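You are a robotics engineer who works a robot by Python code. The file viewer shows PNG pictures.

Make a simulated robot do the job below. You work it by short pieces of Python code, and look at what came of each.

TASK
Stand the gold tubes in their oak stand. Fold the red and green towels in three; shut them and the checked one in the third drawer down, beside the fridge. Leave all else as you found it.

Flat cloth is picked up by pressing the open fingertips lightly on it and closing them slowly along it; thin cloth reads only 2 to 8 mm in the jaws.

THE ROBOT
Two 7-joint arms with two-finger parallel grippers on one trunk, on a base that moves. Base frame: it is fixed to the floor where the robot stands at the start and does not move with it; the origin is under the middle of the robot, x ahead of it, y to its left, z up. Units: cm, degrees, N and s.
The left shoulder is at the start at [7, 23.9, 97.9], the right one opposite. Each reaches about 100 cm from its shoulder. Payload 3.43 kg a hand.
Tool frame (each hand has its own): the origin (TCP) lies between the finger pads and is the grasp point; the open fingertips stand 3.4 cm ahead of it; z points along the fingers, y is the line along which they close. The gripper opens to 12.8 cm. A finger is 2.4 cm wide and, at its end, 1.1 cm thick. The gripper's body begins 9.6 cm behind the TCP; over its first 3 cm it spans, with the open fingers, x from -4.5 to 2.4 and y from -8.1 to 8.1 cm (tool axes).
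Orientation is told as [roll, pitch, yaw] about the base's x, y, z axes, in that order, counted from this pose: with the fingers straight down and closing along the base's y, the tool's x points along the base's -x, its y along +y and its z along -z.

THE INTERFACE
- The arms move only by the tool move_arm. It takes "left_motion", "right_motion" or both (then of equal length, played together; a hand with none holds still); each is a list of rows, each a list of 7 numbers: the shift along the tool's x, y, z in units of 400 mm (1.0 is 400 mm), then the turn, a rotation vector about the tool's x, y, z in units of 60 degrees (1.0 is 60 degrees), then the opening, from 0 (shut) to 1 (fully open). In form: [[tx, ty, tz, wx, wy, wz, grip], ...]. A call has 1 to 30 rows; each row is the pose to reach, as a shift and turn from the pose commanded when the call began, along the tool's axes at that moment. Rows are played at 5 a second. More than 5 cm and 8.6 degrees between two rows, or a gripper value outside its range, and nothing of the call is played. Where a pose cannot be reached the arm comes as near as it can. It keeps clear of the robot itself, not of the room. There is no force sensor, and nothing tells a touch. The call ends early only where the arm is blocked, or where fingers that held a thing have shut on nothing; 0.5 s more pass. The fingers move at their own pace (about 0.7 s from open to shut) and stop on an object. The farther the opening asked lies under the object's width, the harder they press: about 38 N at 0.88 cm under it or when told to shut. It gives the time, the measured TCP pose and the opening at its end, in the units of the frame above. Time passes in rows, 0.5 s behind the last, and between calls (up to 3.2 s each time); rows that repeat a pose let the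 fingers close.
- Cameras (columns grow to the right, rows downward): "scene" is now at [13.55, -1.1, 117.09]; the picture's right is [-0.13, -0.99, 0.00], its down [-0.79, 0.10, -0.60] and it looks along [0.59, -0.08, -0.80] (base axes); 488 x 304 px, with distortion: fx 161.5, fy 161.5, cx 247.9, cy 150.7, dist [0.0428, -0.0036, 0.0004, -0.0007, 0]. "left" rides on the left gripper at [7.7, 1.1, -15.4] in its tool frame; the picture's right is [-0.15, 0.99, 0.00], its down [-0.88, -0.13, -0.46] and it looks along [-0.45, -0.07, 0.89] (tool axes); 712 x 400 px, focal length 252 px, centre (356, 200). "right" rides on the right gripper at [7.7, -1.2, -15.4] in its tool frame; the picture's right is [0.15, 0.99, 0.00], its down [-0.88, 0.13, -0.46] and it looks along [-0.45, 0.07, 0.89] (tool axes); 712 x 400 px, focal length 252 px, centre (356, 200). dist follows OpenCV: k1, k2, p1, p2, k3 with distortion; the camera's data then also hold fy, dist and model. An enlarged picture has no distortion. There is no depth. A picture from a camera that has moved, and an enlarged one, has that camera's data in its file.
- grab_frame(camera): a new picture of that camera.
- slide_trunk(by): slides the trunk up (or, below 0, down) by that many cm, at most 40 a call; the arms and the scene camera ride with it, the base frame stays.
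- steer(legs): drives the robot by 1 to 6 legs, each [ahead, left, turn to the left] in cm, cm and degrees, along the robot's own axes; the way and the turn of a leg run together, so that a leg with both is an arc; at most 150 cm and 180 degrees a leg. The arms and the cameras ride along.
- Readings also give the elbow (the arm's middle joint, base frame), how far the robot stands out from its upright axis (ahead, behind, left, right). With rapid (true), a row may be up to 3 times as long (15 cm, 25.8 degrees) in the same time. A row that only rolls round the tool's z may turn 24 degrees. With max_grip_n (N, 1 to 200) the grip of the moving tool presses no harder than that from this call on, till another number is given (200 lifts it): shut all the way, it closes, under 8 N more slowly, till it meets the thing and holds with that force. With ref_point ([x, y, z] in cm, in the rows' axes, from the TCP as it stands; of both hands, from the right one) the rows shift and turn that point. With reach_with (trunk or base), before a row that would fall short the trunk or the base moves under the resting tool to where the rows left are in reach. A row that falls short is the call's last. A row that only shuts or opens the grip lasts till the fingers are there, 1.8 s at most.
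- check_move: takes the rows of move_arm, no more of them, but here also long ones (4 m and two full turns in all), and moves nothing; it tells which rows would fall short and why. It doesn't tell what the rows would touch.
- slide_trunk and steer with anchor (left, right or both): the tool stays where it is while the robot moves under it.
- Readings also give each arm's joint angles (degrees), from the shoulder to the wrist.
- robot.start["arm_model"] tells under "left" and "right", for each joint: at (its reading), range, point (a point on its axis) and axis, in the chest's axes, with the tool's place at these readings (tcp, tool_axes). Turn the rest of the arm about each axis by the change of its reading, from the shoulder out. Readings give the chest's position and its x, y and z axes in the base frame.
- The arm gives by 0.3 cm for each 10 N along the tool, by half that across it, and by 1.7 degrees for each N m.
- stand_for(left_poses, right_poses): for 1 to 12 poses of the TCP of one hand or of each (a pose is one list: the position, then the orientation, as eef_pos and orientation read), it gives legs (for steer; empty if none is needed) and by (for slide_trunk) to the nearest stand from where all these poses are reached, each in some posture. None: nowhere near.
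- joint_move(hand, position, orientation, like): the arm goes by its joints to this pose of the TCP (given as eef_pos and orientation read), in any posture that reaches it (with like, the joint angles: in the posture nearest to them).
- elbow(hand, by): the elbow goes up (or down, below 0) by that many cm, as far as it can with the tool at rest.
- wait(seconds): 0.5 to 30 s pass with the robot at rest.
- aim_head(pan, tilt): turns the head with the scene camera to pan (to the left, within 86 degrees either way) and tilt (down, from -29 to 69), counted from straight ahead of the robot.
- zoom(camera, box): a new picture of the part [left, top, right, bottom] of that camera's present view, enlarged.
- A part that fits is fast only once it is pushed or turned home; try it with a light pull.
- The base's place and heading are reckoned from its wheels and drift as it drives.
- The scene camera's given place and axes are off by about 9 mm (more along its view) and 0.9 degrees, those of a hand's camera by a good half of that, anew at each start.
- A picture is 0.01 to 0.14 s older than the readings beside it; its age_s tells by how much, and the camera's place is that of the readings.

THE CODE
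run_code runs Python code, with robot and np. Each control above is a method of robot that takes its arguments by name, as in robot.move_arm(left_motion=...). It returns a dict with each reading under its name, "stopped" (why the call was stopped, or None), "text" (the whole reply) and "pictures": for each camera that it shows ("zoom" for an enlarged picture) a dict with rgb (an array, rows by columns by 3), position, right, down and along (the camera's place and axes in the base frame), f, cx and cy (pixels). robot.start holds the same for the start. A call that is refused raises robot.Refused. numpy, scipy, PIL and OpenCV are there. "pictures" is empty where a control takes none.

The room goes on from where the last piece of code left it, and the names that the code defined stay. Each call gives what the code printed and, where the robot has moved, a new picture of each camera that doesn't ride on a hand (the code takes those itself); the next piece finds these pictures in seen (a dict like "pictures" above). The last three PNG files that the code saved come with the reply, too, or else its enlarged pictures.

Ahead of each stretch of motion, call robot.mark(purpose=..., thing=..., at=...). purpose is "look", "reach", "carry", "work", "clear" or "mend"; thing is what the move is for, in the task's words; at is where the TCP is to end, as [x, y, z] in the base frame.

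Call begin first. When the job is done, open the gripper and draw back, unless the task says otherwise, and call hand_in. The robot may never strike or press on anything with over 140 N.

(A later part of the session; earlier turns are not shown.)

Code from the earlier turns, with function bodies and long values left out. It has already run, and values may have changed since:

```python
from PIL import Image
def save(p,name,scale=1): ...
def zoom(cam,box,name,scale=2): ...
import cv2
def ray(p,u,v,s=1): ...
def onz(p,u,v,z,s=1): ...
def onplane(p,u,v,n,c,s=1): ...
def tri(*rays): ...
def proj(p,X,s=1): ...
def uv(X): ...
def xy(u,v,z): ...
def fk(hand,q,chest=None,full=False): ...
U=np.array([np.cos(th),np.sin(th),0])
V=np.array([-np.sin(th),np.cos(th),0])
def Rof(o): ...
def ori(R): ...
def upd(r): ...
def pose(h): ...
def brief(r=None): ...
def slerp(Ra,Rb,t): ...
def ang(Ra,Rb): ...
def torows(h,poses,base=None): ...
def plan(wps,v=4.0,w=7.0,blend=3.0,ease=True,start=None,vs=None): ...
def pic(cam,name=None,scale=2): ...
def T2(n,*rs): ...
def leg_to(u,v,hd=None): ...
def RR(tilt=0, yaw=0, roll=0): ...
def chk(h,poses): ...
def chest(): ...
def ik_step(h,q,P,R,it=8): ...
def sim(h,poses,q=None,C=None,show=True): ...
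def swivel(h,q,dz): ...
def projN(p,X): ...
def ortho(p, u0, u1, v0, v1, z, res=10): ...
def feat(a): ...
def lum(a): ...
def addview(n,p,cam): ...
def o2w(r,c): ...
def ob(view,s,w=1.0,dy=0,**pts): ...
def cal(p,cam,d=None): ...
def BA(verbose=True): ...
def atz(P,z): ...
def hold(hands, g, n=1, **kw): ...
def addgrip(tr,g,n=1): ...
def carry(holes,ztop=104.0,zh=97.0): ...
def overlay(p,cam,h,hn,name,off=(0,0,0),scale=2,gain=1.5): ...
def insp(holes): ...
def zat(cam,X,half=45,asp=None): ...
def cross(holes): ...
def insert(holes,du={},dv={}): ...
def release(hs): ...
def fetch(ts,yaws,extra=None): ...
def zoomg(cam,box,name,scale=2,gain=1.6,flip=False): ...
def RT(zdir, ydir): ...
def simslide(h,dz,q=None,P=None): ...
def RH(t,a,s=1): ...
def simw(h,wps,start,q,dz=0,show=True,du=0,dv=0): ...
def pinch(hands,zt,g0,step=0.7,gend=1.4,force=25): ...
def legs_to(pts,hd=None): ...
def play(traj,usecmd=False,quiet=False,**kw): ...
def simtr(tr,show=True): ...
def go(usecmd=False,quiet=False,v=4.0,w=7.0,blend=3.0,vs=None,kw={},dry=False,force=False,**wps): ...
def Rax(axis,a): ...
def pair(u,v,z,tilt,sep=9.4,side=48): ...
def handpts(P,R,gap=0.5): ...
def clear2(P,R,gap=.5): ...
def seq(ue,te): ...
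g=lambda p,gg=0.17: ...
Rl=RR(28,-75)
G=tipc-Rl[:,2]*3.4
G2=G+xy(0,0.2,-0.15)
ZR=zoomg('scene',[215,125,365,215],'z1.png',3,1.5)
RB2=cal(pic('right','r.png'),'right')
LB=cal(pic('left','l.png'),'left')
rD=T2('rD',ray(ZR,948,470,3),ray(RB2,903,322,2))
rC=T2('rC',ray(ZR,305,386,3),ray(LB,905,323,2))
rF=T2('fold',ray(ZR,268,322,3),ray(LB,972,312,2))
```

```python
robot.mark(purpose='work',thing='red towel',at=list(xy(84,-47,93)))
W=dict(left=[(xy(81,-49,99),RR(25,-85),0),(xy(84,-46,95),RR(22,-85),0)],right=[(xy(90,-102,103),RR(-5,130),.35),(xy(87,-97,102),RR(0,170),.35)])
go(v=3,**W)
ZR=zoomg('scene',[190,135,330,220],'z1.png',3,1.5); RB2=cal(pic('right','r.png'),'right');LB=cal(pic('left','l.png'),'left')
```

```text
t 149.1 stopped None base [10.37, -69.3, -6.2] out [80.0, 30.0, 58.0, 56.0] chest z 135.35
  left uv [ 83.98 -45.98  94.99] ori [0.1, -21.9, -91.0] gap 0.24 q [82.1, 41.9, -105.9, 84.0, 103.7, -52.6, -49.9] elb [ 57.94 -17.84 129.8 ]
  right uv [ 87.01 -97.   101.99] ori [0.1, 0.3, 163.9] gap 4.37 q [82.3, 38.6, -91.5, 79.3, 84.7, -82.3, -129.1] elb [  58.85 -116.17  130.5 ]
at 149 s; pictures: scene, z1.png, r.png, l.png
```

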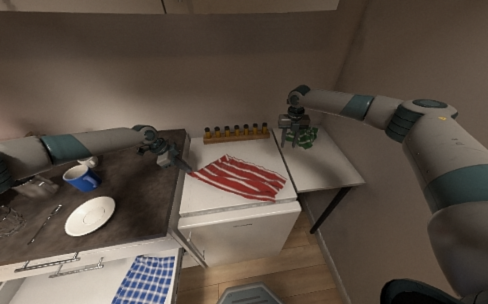

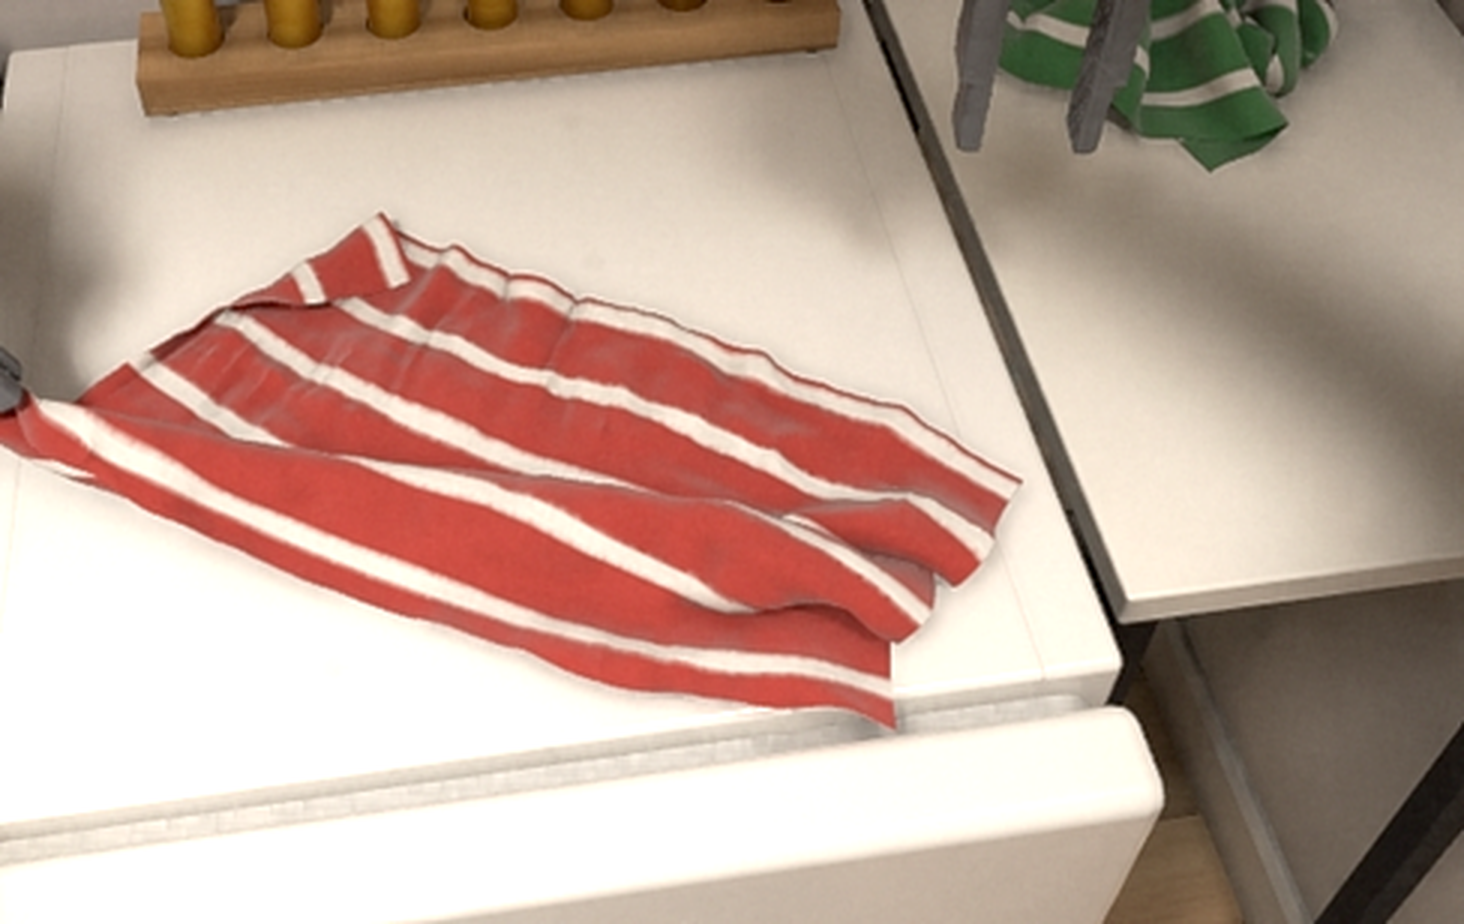

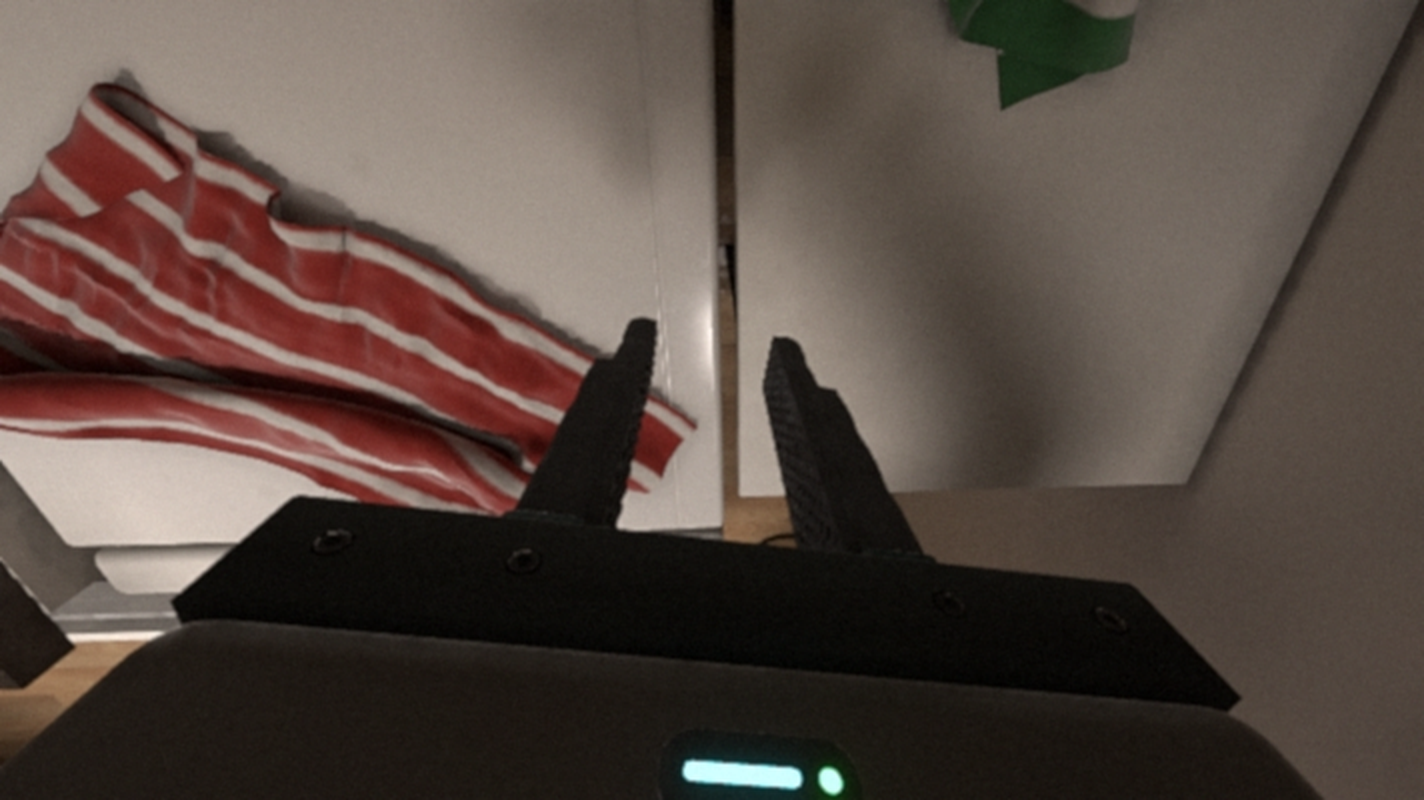

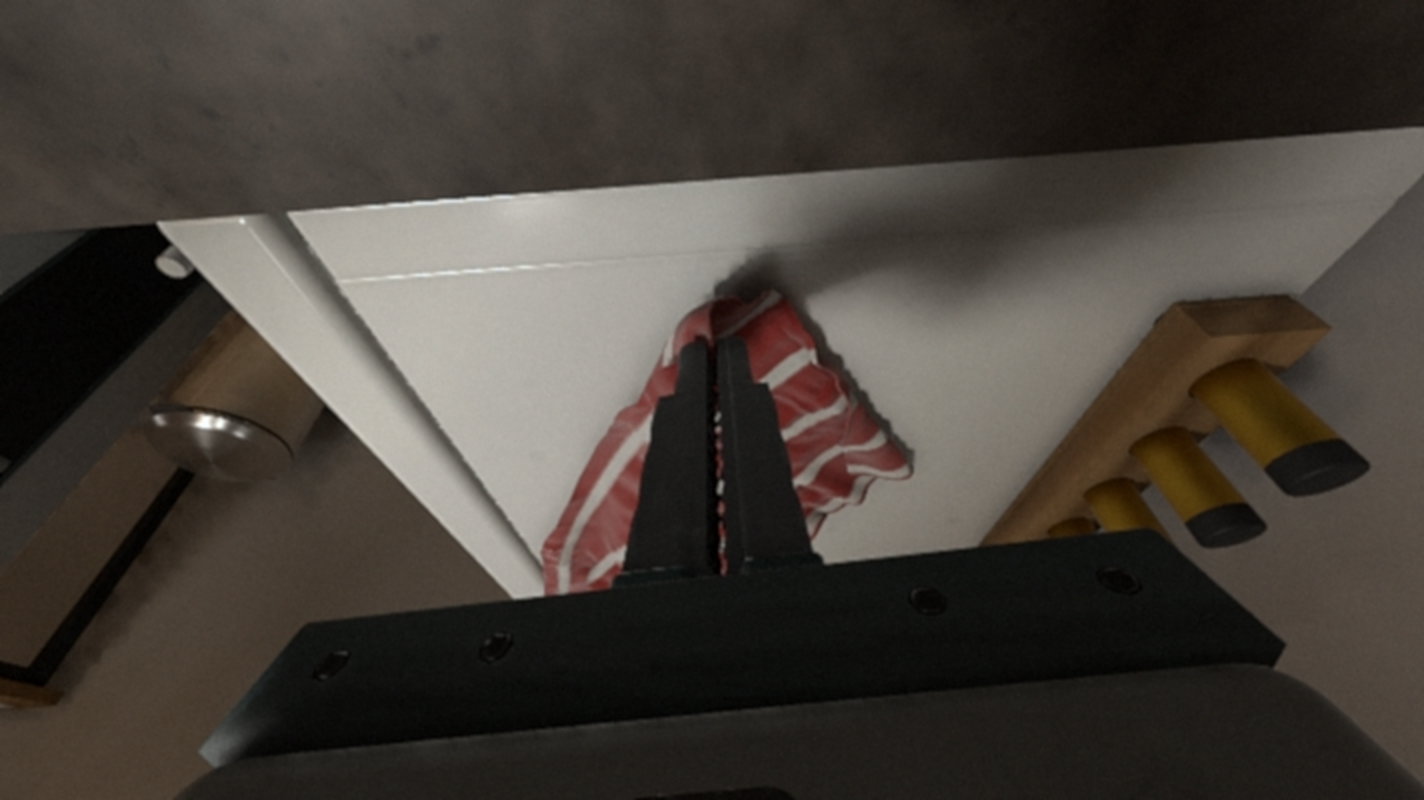

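```python
rD=T2('rD',ray(ZR,1023,482,3),ray(RB2,697,427,2)); T2('rD edge',ray(ZR,993,533,3),ray(RB2,662,477,2))
T2('rC',ray(ZR,410,281,3),ray(RB2,182,173,2));T2('fold',ray(ZR,381,212,3),ray(RB2,95,86,2))
for z in (84.8,85.3): print('rB',uv(onz(ZR,896,729,z,3)),uv(onz(ZR,890,645,z,3)),uv(onz(ZR,820,708,z,3)),uv(onz(ZR,700,705,z,3)))
print('rD long',uv(onz(ZR,905,407,85.5,3)),'pleat',uv(onz(ZR,910,502,86,3)),uv(onz(ZR,820,605,86,3)),'front edge',uv(onz(ZR,900,696,85,3)),'right edge',uv(onz(RB2,720,430,85,2)))
```

```text
rD uv [ 76.05 -95.76  85.62] [0.02, 0.02]
rD edge uv [ 72.65 -93.    86.89] [0.03, 0.03]
rC uv [ 93.98 -66.75  85.41] [0.04, 0.04]
fold uv [ 98.22 -65.52  86.68] [0.06, 0.06]
rB [ 64.72 -86.34  84.8 ] [ 68.79 -87.16  84.8 ] [ 66.21 -83.23  84.8 ] [ 67.16 -77.93  84.8 ]
rB [ 64.49 -86.21  85.3 ] [ 68.53 -87.03  85.3 ] [ 65.96 -83.13  85.3 ] [ 66.9  -77.86  85.3 ]
rD long [ 81.48 -91.3   85.5 ] pleat [ 75.5  -89.84  86.  ] [ 70.63 -84.19  86.  ] front edge [ 66.14 -86.89  85.  ] right edge [ 75.38 -97.41  85.  ]
at 149 s; pictures: none, as the robot has not moved
```

```python
def tcp_for(u,v,R,zs=85.0):
    # TCP for which the fingertips' middle is over (u,v) and their lower corner on a surface at zs
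    tip=xy(u,v,zs+0.1+1.2*abs(R[2,0])); return tip-R[:,2]*3.4
Rr=RR(18,129); Rl=RR(10,-11.5)
Gr=tcp_for(75.7,-93.9,Rr); Gl=tcp_for(67.6,-85.6,Rl)
robot.mark(purpose='clear',thing='red towel',at=list(xy(84,-46,91)))
P,R=pose('left')
tr=plan(dict(left=[(xy(84,-46.5,91.5),R,0)]),v=2.5); play(addgrip(tr,0.2),quiet=True)
robot.mark(purpose='reach',thing='red towel',at=list(Gl))
go(left=[(xy(82,-47,99),R,.25),(xy(70,-75,98),slerp(R,Rl,.8),.34),(Gl+[0,0,4],Rl,.34)],right=[(xy(86,-97,101.5),slerp(pose('right')[1],Rr,.1),.34),(xy(79,-96,97),slerp(pose('right')[1],Rr,.8),.34),(Gr+[0,0,4],Rr,.34)])
def fingers_on(p,G,R,gap,name,scale=2,gain=1.7):
    im=cv2.resize(np.clip(p['rgb']*gain,0,255).astype(np.uint8),None,fx=scale,fy=scale,interpolation=cv2.INTER_CUBIC)
    for sd in(-1,1):
        q=[proj(p,G+R@[x,sd*(gap/2+y),3.4],scale) for x,y in((-1.2,0),(1.2,0),(1.2,1.1),(-1.2,1.1))]
        cv2.polylines(im,[np.int32(q)],True,(0,255,255),1)
    Image.fromarray(im).save(name)
LB=zoomg('left',[176,40,536,260],'l.png'); RB2=zoomg('right',[176,40,536,260],'r.png')
fingers_on(LB,Gl,Rl,4.35,'l.png');fingers_on(RB2,Gr,Rr,4.35,'r.png')
```

```text
t 154.1 stopped None base [10.37, -69.3, -6.2] out [71.0, 30.0, 30.0, 60.0] chest z 135.36
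  left uv [ 67.1  -85.67  92.55] ori [0.1, -9.9, -17.4] gap 4.3 q [78.9, -7.1, -108.3, 89.6, 68.0, -73.5, 92.1] elb [ 65.35 -52.56 126.3 ]
  right uv [ 76.34 -94.93  92.65] ori [-0.1, -18.4, 123.4] gap 4.37 q [70.3, 44.9, -89.6, 86.0, 95.5, -75.3, -91.7] elb [  54.42 -119.94  124.4 ]
at 154 s; pictures: scene, l.png, r.png
```

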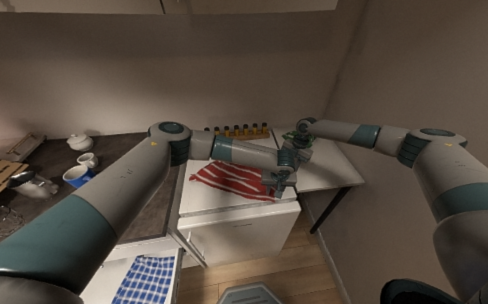

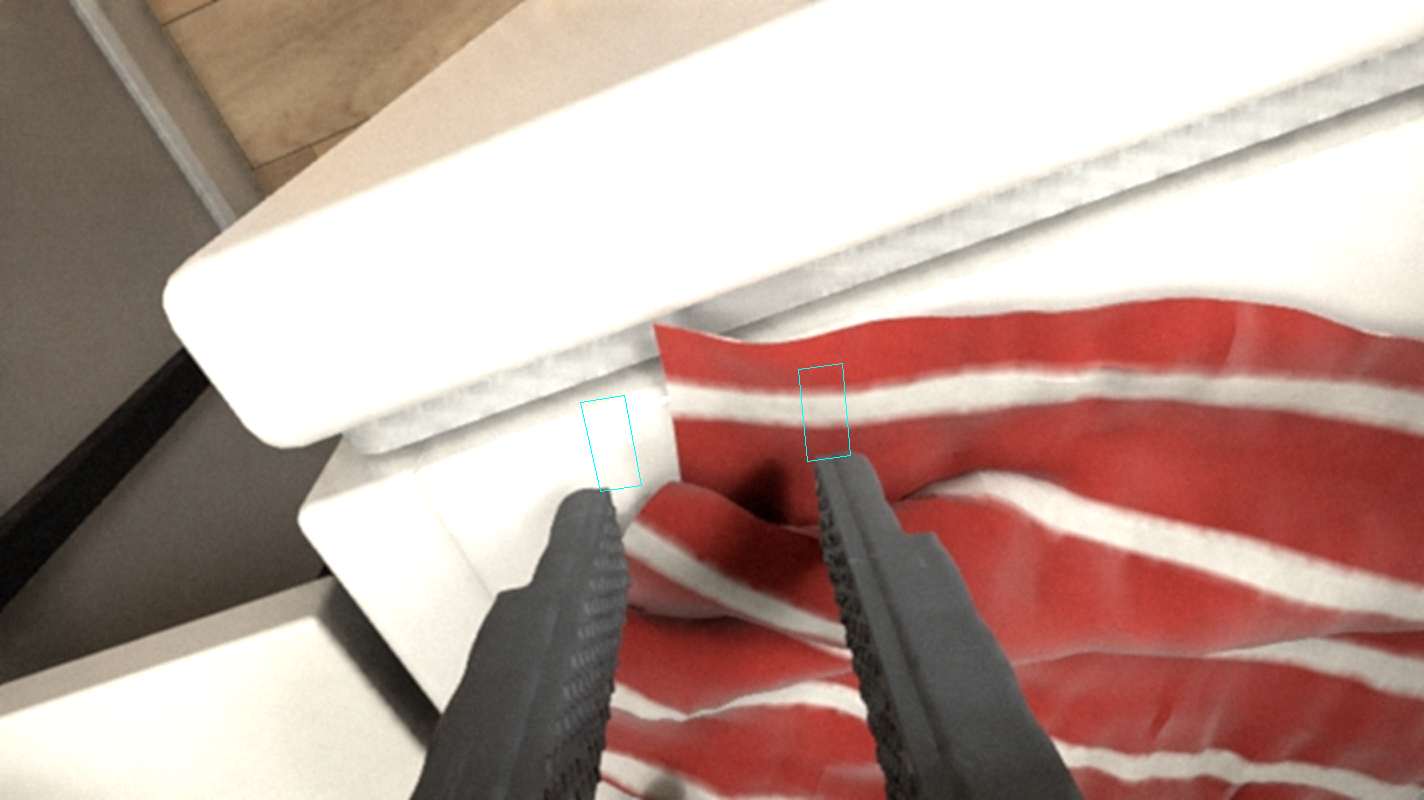

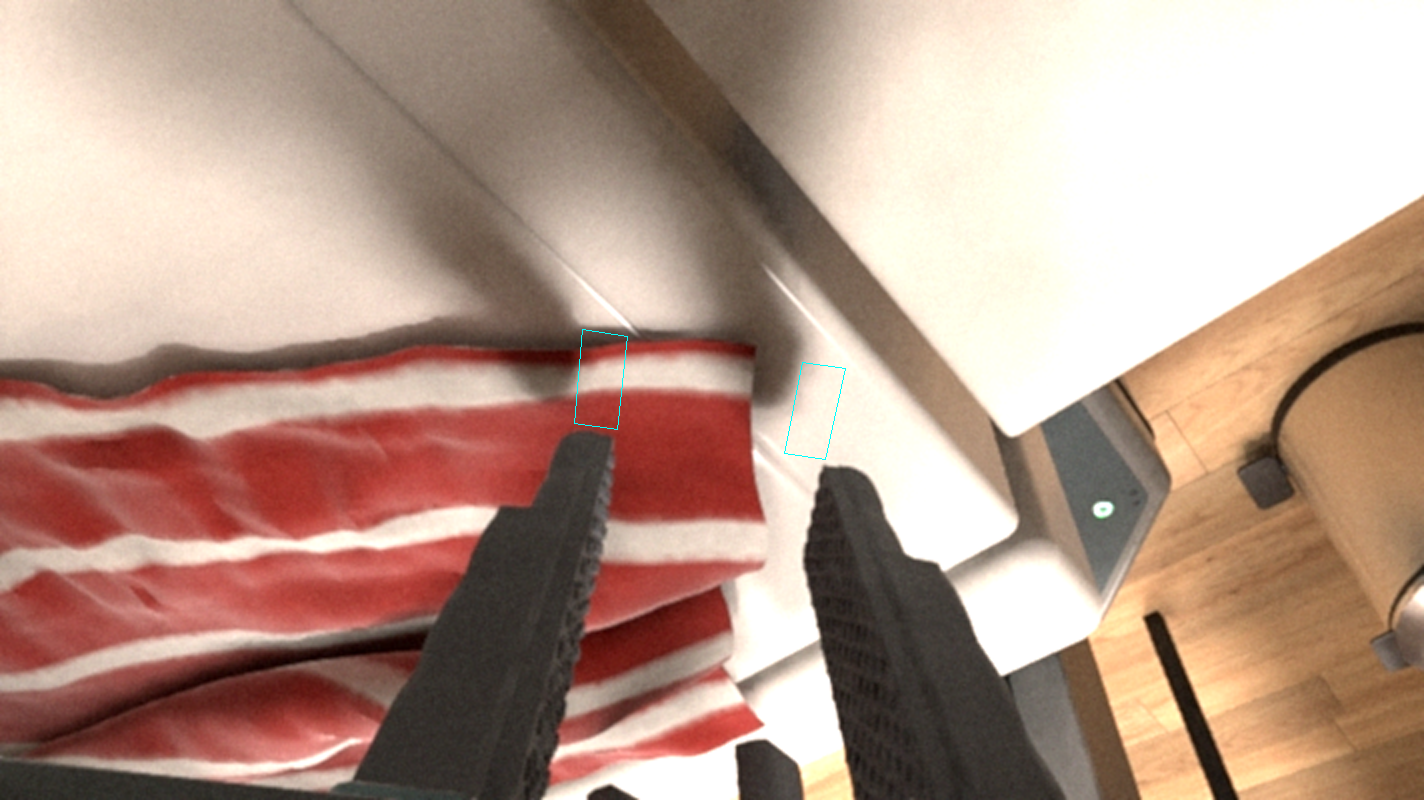

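```python
Gr=tcp_for(75.7-0.75,-93.9+0.62,Rr)-[0,0,.12]; Gl=tcp_for(67.45,-85.6,Rl)-[0,0,.12]
go(left=[(Gl,Rl,.34)],right=[(Gr,Rr,.34)],v=1.5,quiet=True); print(uv(pose('left')[0]-Gl),uv(pose('right')[0]-Gr))
robot.mark(purpose='work',thing='red towel',at=list(Gl))
pinch(dict(left=(Gl,Rl,1),right=(Gr,Rr,-1)),dict(left=Gl[2],right=Gr[2]),4.35)
LB=zoomg('left',[176,40,536,260],'l.png',2,1.3); RB2=zoomg('right',[176,40,536,260],'r.png')
```

```text
[0.   0.06 0.18] [-0.01  0.02  0.17]
t 157.8 stopped None base [10.37, -69.3, -6.2] out [72.0, 30.0, 30.0, 57.0] chest z 135.28
  left uv [ 67.19 -83.63  88.73] ori [-0.1, -10.1, -17.4] gap 0.26 q [76.3, -5.1, -111.1, 89.5, 64.8, -70.5, 92.2] elb [ 65.09 -50.98 124.1 ]
  right uv [ 77.05 -92.92  88.75] ori [0.0, -17.9, 123.3] gap 0.24 q [68.0, 41.0, -90.9, 81.7, 93.9, -72.4, -92.2] elb [  55.68 -117.6   122.4 ]
at 158 s; pictures: scene, l.png, r.png
```

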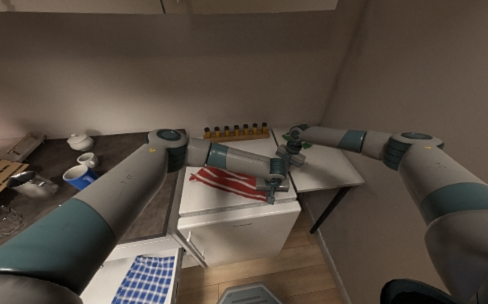

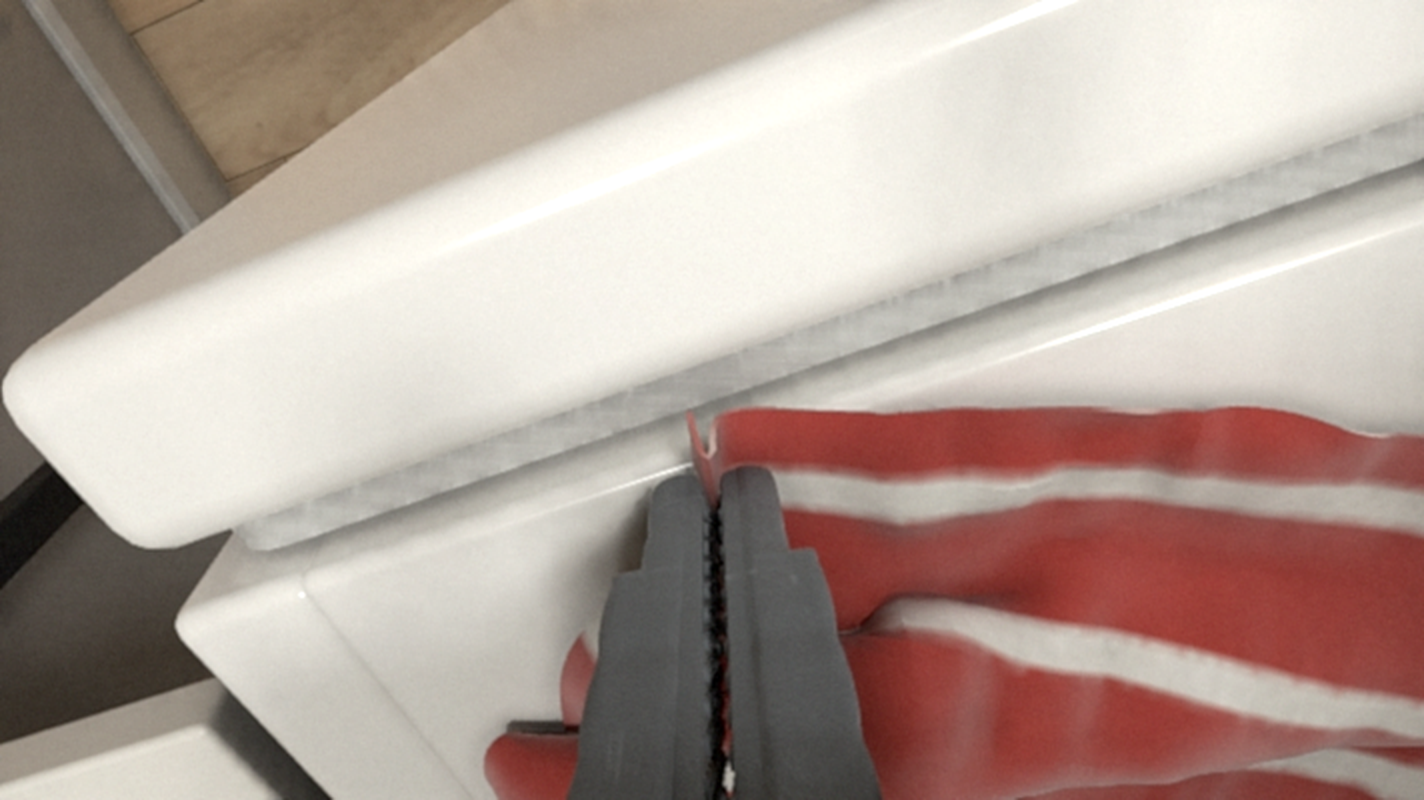

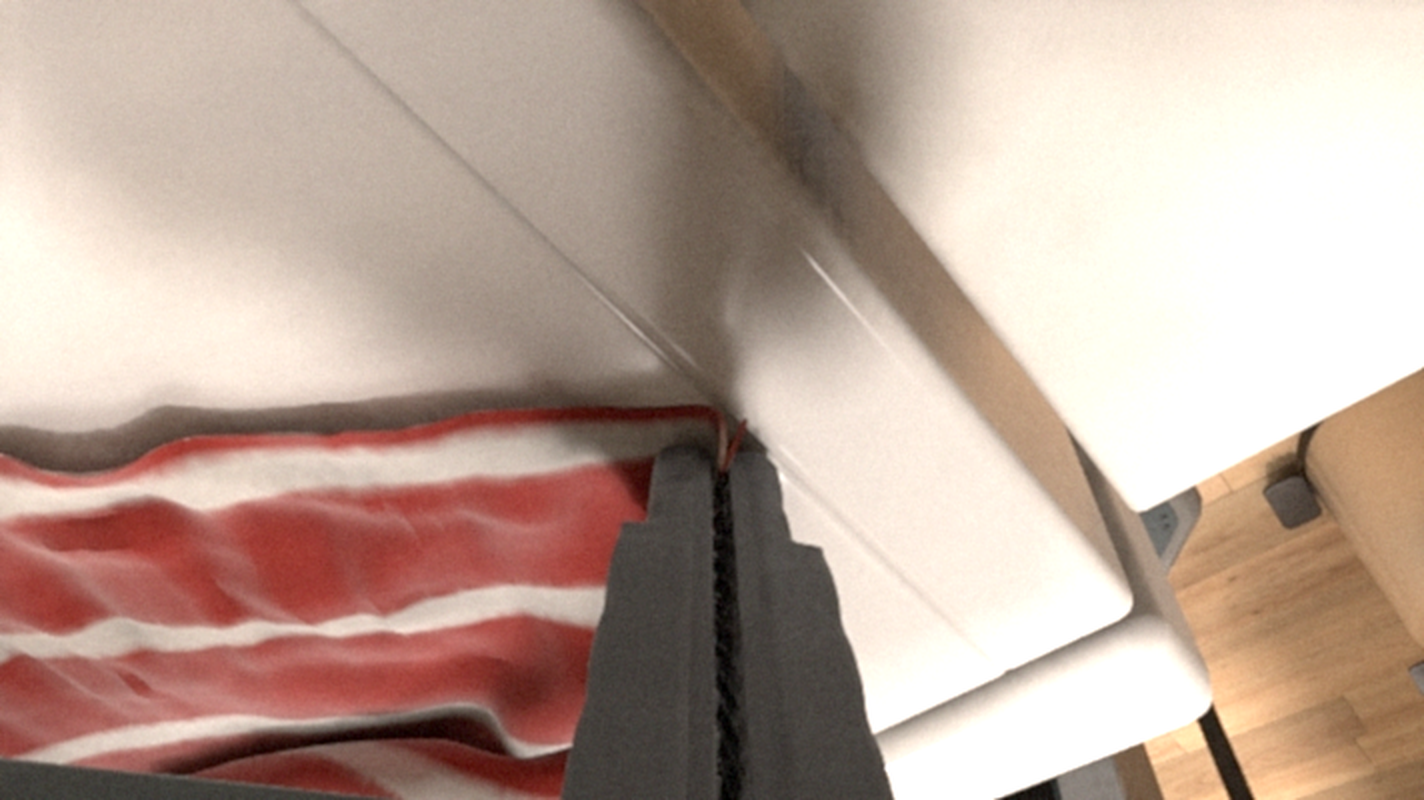

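```python
VC=-71.0
def two(u,z,sep,tilt=0,side=0,vc=None,g=0,du=0):
    # poses of both hands for fingertip middles at (u, vc+-sep/2, z); closing along u, cameras outward
    vc=VC if vc is None else vc; F=Rax(V,-tilt); Rl=F@RR(side,-90); Rr=F@RR(side,90)
    return (xy(u+du,vc+sep/2,z)-Rl[:,2]*3.4,Rl,g),(xy(u-du,vc-sep/2,z)-Rr[:,2]*3.4,Rr,g)
def W2(S): return dict(left=[x[0] for x in S],right=[x[1] for x in S])
for side in(0,20,35):
    Pl,Rl0=pose('left');Pr,Rr0=pose('right')
    m=((xy(66,-74,101),RR(10,-45),0),(xy(73,-90,101),RR(15,112),0))
    S=[m,two(62,116,21,0,side),two(56,127,22,-5,side)]
    tr=go(dry=True,**W2(S)); 
    tr=go(dry=True,**W2(S+[two(54,104,22,-5,side),two(75,95,22,0,side/2),two(103,90,22,30,0)]))
```

```text
sim left min [  78.   -3. -111.   92.   66.  -85.    4.] max [120.  29. -92. 126. 124. -67.  89.] elb min [ 58. -50. 125.] max [ 67. -26. 155.] err 0.0 
sim right min [ 69.  37. -91.  84.  90. -98. -89.] max [108.  48. -78. 129. 121. -73.   5.] elb min [  54. -122.  123.] max [  60. -115.  147.] err 0.0 
sim left min [  78.   -3. -115.   57.   66.  -84.  -25.] max [119.  29. -93. 136. 122. -46.  89.] elb min [ 59. -50. 125.] max [ 67. -26. 154.] err 0.0 
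sim right min [ 69.  17. -97.  60.  57. -97. -89.] max [107.  48. -78. 139. 119. -53.  11.] elb min [  54. -122.  123.] max [  64. -102.  147.] err 0.0 
sim left min [  78.   -3. -111.   92.   66.  -70.   -3.] max [117.  43. -91. 132. 122. -62.  89.] elb min [ 54. -50. 125.] max [ 67. -17. 151.] err 0.0 
sim right min [ 69.  42. -91.  84.  92. -84. -89.] max [103.  51. -73. 132. 121. -73.  -3.] elb min [  53. -123.  123.] max [  56. -118.  143.] err 0.0 
sim left min [  78.   -3. -116.   57.   66.  -70.  -25.] max [116.  44. -92. 141. 120. -46.  89.] elb min [ 55. -50. 125.] max [ 67. -17. 150.] err 0.0 
sim right min [ 69.  17. -96.  60.  56. -84. -89.] max [101.  54. -74. 141. 119. -54.  -3.] elb min [  52. -125.  123.] max [  64. -102.  142.] err 0.0 
sim left min [  78.   -3. -111.   92.   66.  -70.  -12.] max [114.  54. -92. 135. 122. -49.  89.] elb min [ 50. -50. 125.] max [ 67. -12. 147.] err 0.0 
sim right min [ 69.  42. -91.  84.  92. -75. -89.] max [ 96.  61. -70. 134. 123. -66. -12.] elb min [  47. -128.  123.] max [  56. -118.  139.] err 0.0 BAD
sim left min [  78.   -3. -118.   57.   66.  -70.  -24.] max [113.  54. -94. 142. 120. -43.  89.] elb min [ 50. -50. 125.] max [ 67. -11. 146.] err 0.0 
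sim right min [ 69.  17. -96.  60.  56. -75. -89.] max [ 94.  64. -71. 141. 121. -54. -13.] elb min [  45. -129.  123.] max [  64. -102.  138.] err 0.0 BAD
at 158 s; pictures: none, as the robot has not moved
```

```python
SD=12
S=[m,two(62,116,21,0,SD),two(56,127,22.5,-5,SD)]
robot.mark(purpose='work',thing='red towel',at=list(S[-1][0][0]))
go(v=3.2,w=6,**W2(S))
ZR=zoomg('scene',[170,110,330,250],'z1.png',3,1.4); RB2=cal(pic('right','r.png'),'right');LB=cal(pic('left','l.png'),'left')
```

```text
t 162.1 stopped None base [10.37, -69.3, -6.2] out [48.0, 30.0, 54.0, 60.0] chest z 135.28
  left uv [ 56.27 -59.03 130.2 ] ori [-5.0, -12.0, -94.6] gap 0.26 q [118.3, 38.0, -90.0, 129.6, 122.6, -77.0, 2.1] elb [ 55.88 -20.26 152.3 ]
  right uv [ 56.31 -82.57 130.08] ori [4.8, -11.8, 82.8] gap 0.24 q [105.4, 44.9, -74.3, 131.1, 120.6, -90.2, 1.4] elb [  54.83 -120.    144.8 ]
at 164 s; pictures: scene, z1.png, r.png, l.png
```

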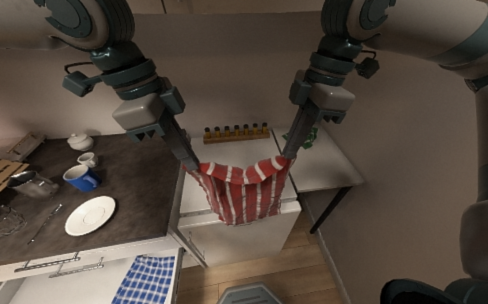

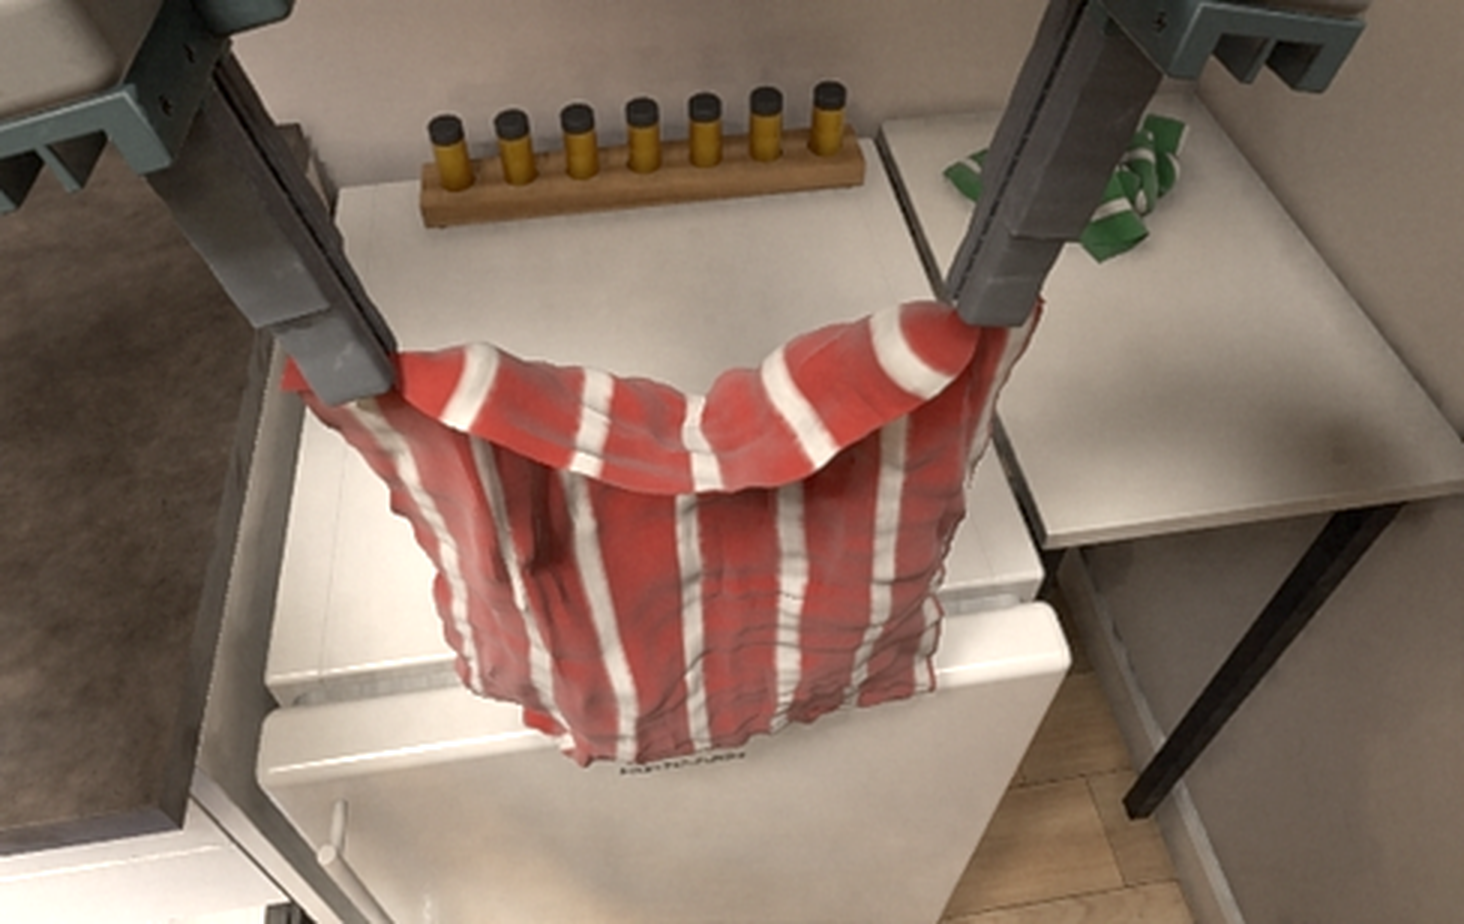

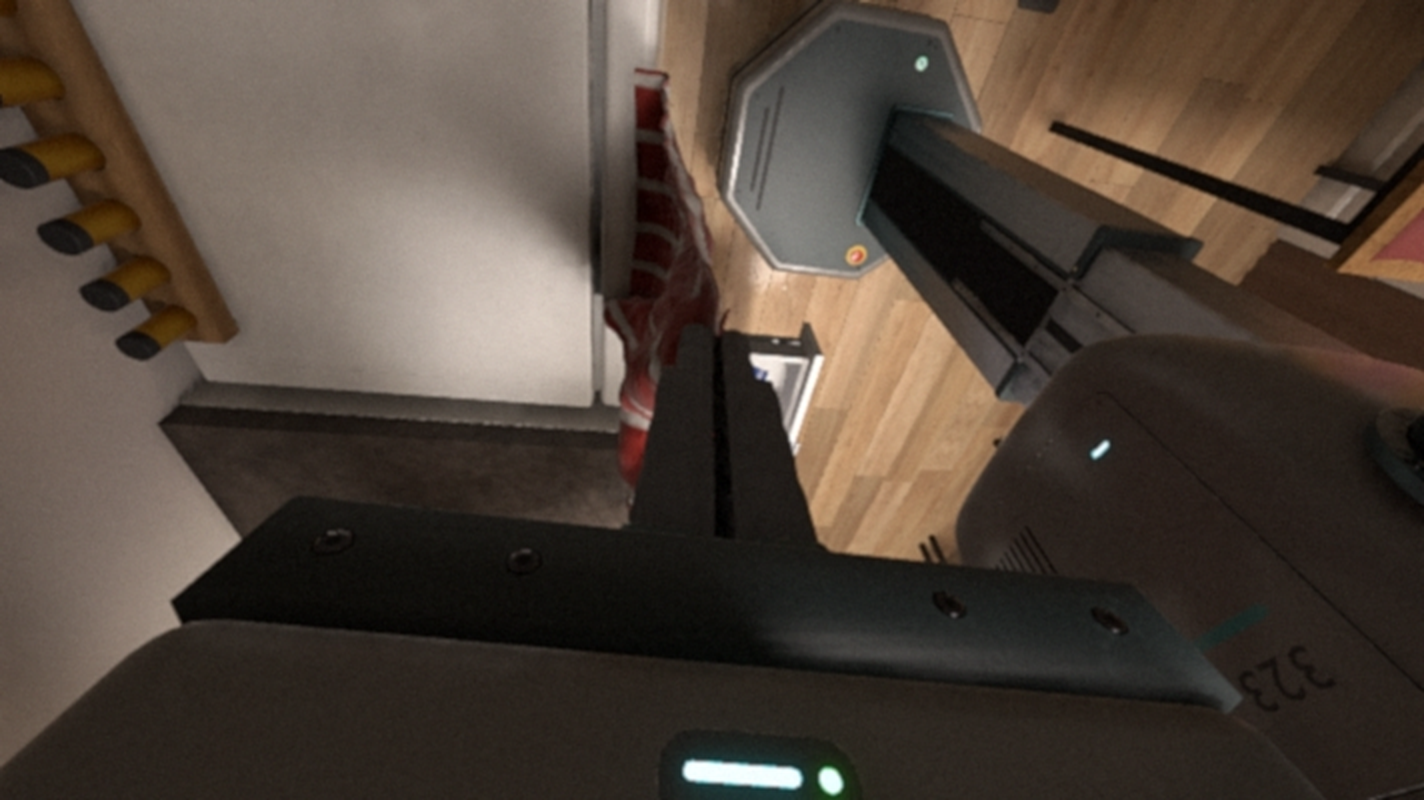

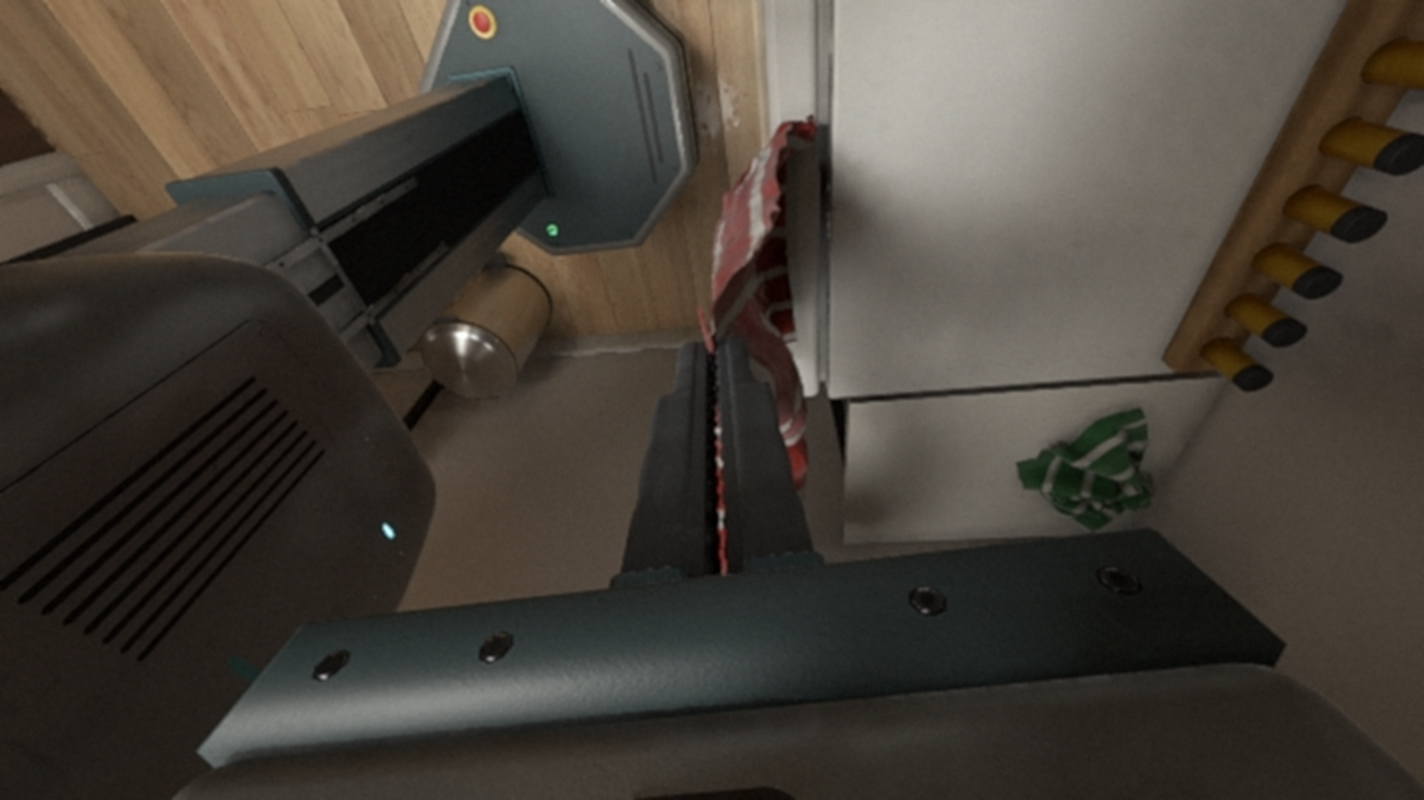

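```python
a=uv(onz(RB2,636,68,84.3,2)); b=uv(onz(LB,812,120,84.3,2)); print(a,b)
for p in((636,77),(638,135),(637,185),(635,228),(633,262)): print(uv(onz(RB2,*p,84.5,2)),end=' ')
print()
for p in((455,425),(585,472),(706,492),(826,462),(945,388)): print(uv(onplane(ZR,*p,U,55,3)),end=' ')
print()
for p in((432,520),(515,560),(598,600),(690,600),(792,590),(885,560),(955,520)): print(uv(onplane(ZR,*p,U,58,3)),end=' ')
zoomg('right',[280,20,400,170],'z2.png',2,2.2);zoomg('left',[340,40,440,180],'z3.png',2,2.0);
```

```text
[ 61.68 -86.15  84.3 ] [ 64.27 -60.07  84.3 ]
[ 61.64 -85.42  84.5 ] [ 61.21 -80.25  84.5 ] [ 61.09 -75.16  84.5 ] [ 61.11 -70.26  84.5 ] [ 61.18 -65.99  84.5 ] 
[ 55.   -62.67 124.81] [ 55.   -66.93 120.96] [ 55.   -71.59 118.51] [ 55.   -76.48 119.55] [ 55.   -80.84 123.47] 
[ 58.   -59.8  114.48] [ 58.   -62.84 110.26] [ 58.   -66.34 105.41] [ 58.   -71.   104.09] [ 58.   -76.4  103.64] [ 58.   -81.23 105.45] [ 58.   -84.51 108.49]
at 164 s; pictures: z2.png, z3.png
```

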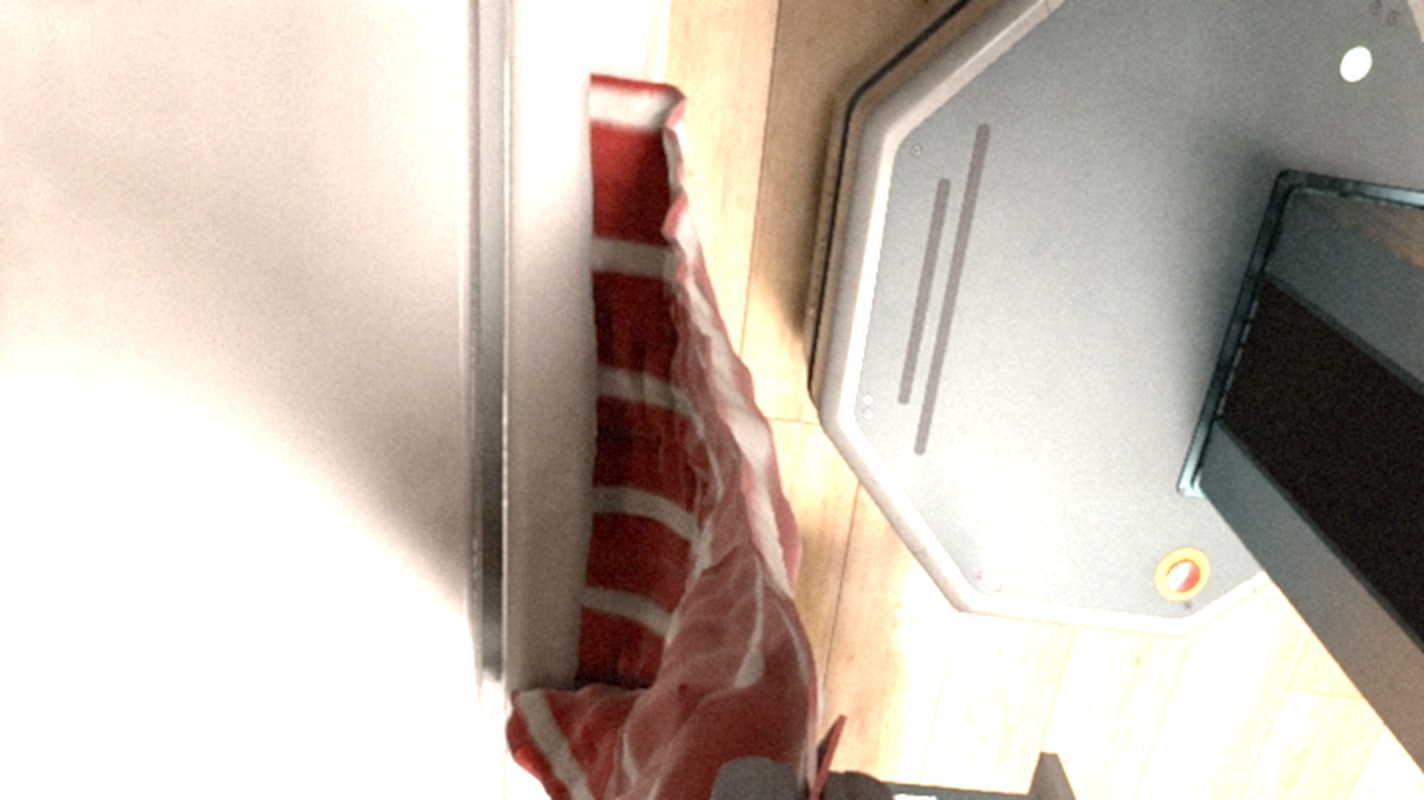

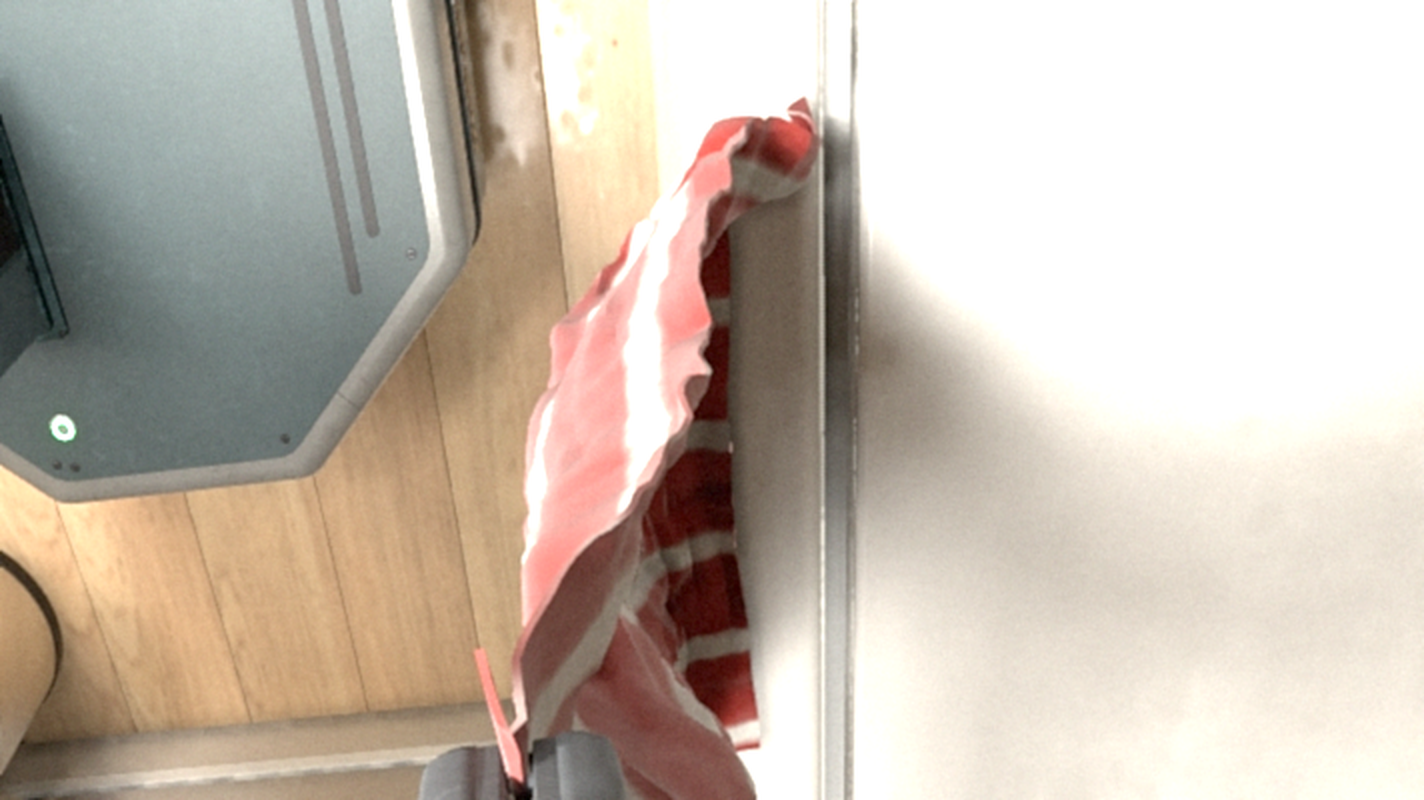

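```python
VC=-71.5; SEP=28.0
S=[two(54.5,131,27.5,-7,SD),two(54,125,SEP,-7,SD),two(56,108,SEP,-5,SD)]
tr=go(dry=True,v=3,**W2(S))
go(v=3,w=6,**W2(S))
ZR=zoomg('scene',[170,140,330,280],'z1.png',3,1.4); RB2=cal(pic('right','r.png'),'right');LB=cal(pic('left','l.png'),'left')
```

```text
sim left min [ 100.   39. -104.  128.   93.  -80.   -0.] max [120.  42. -88. 138. 128. -67.   6.] elb min [ 55. -20. 141.] max [ 59. -18. 153.] err 0.0 
sim right min [ 84.  46. -85. 129.  94. -94.  -5.] max [107.  53. -72. 139. 127. -81.  -0.] elb min [  52. -124.  133.] max [  54. -121.  146.] err 0.0 
t 166.8 stopped None base [10.37, -69.3, -6.2] out [49.0, 30.0, 57.0, 64.0] chest z 135.27
  left uv [ 56.21 -56.83 111.38] ori [-5.3, -12.0, -94.8] gap 0.26 q [100.6, 40.5, -104.3, 138.1, 93.7, -66.6, 6.4] elb [ 58.63 -18.67 140.9 ]
  right uv [ 56.13 -86.14 111.39] ori [5.5, -12.4, 82.8] gap 0.24 q [84.7, 53.4, -85.1, 139.2, 94.5, -80.8, -4.5] elb [  51.67 -124.45  133.  ]
at 168 s; pictures: scene, z1.png, r.png, l.png
```

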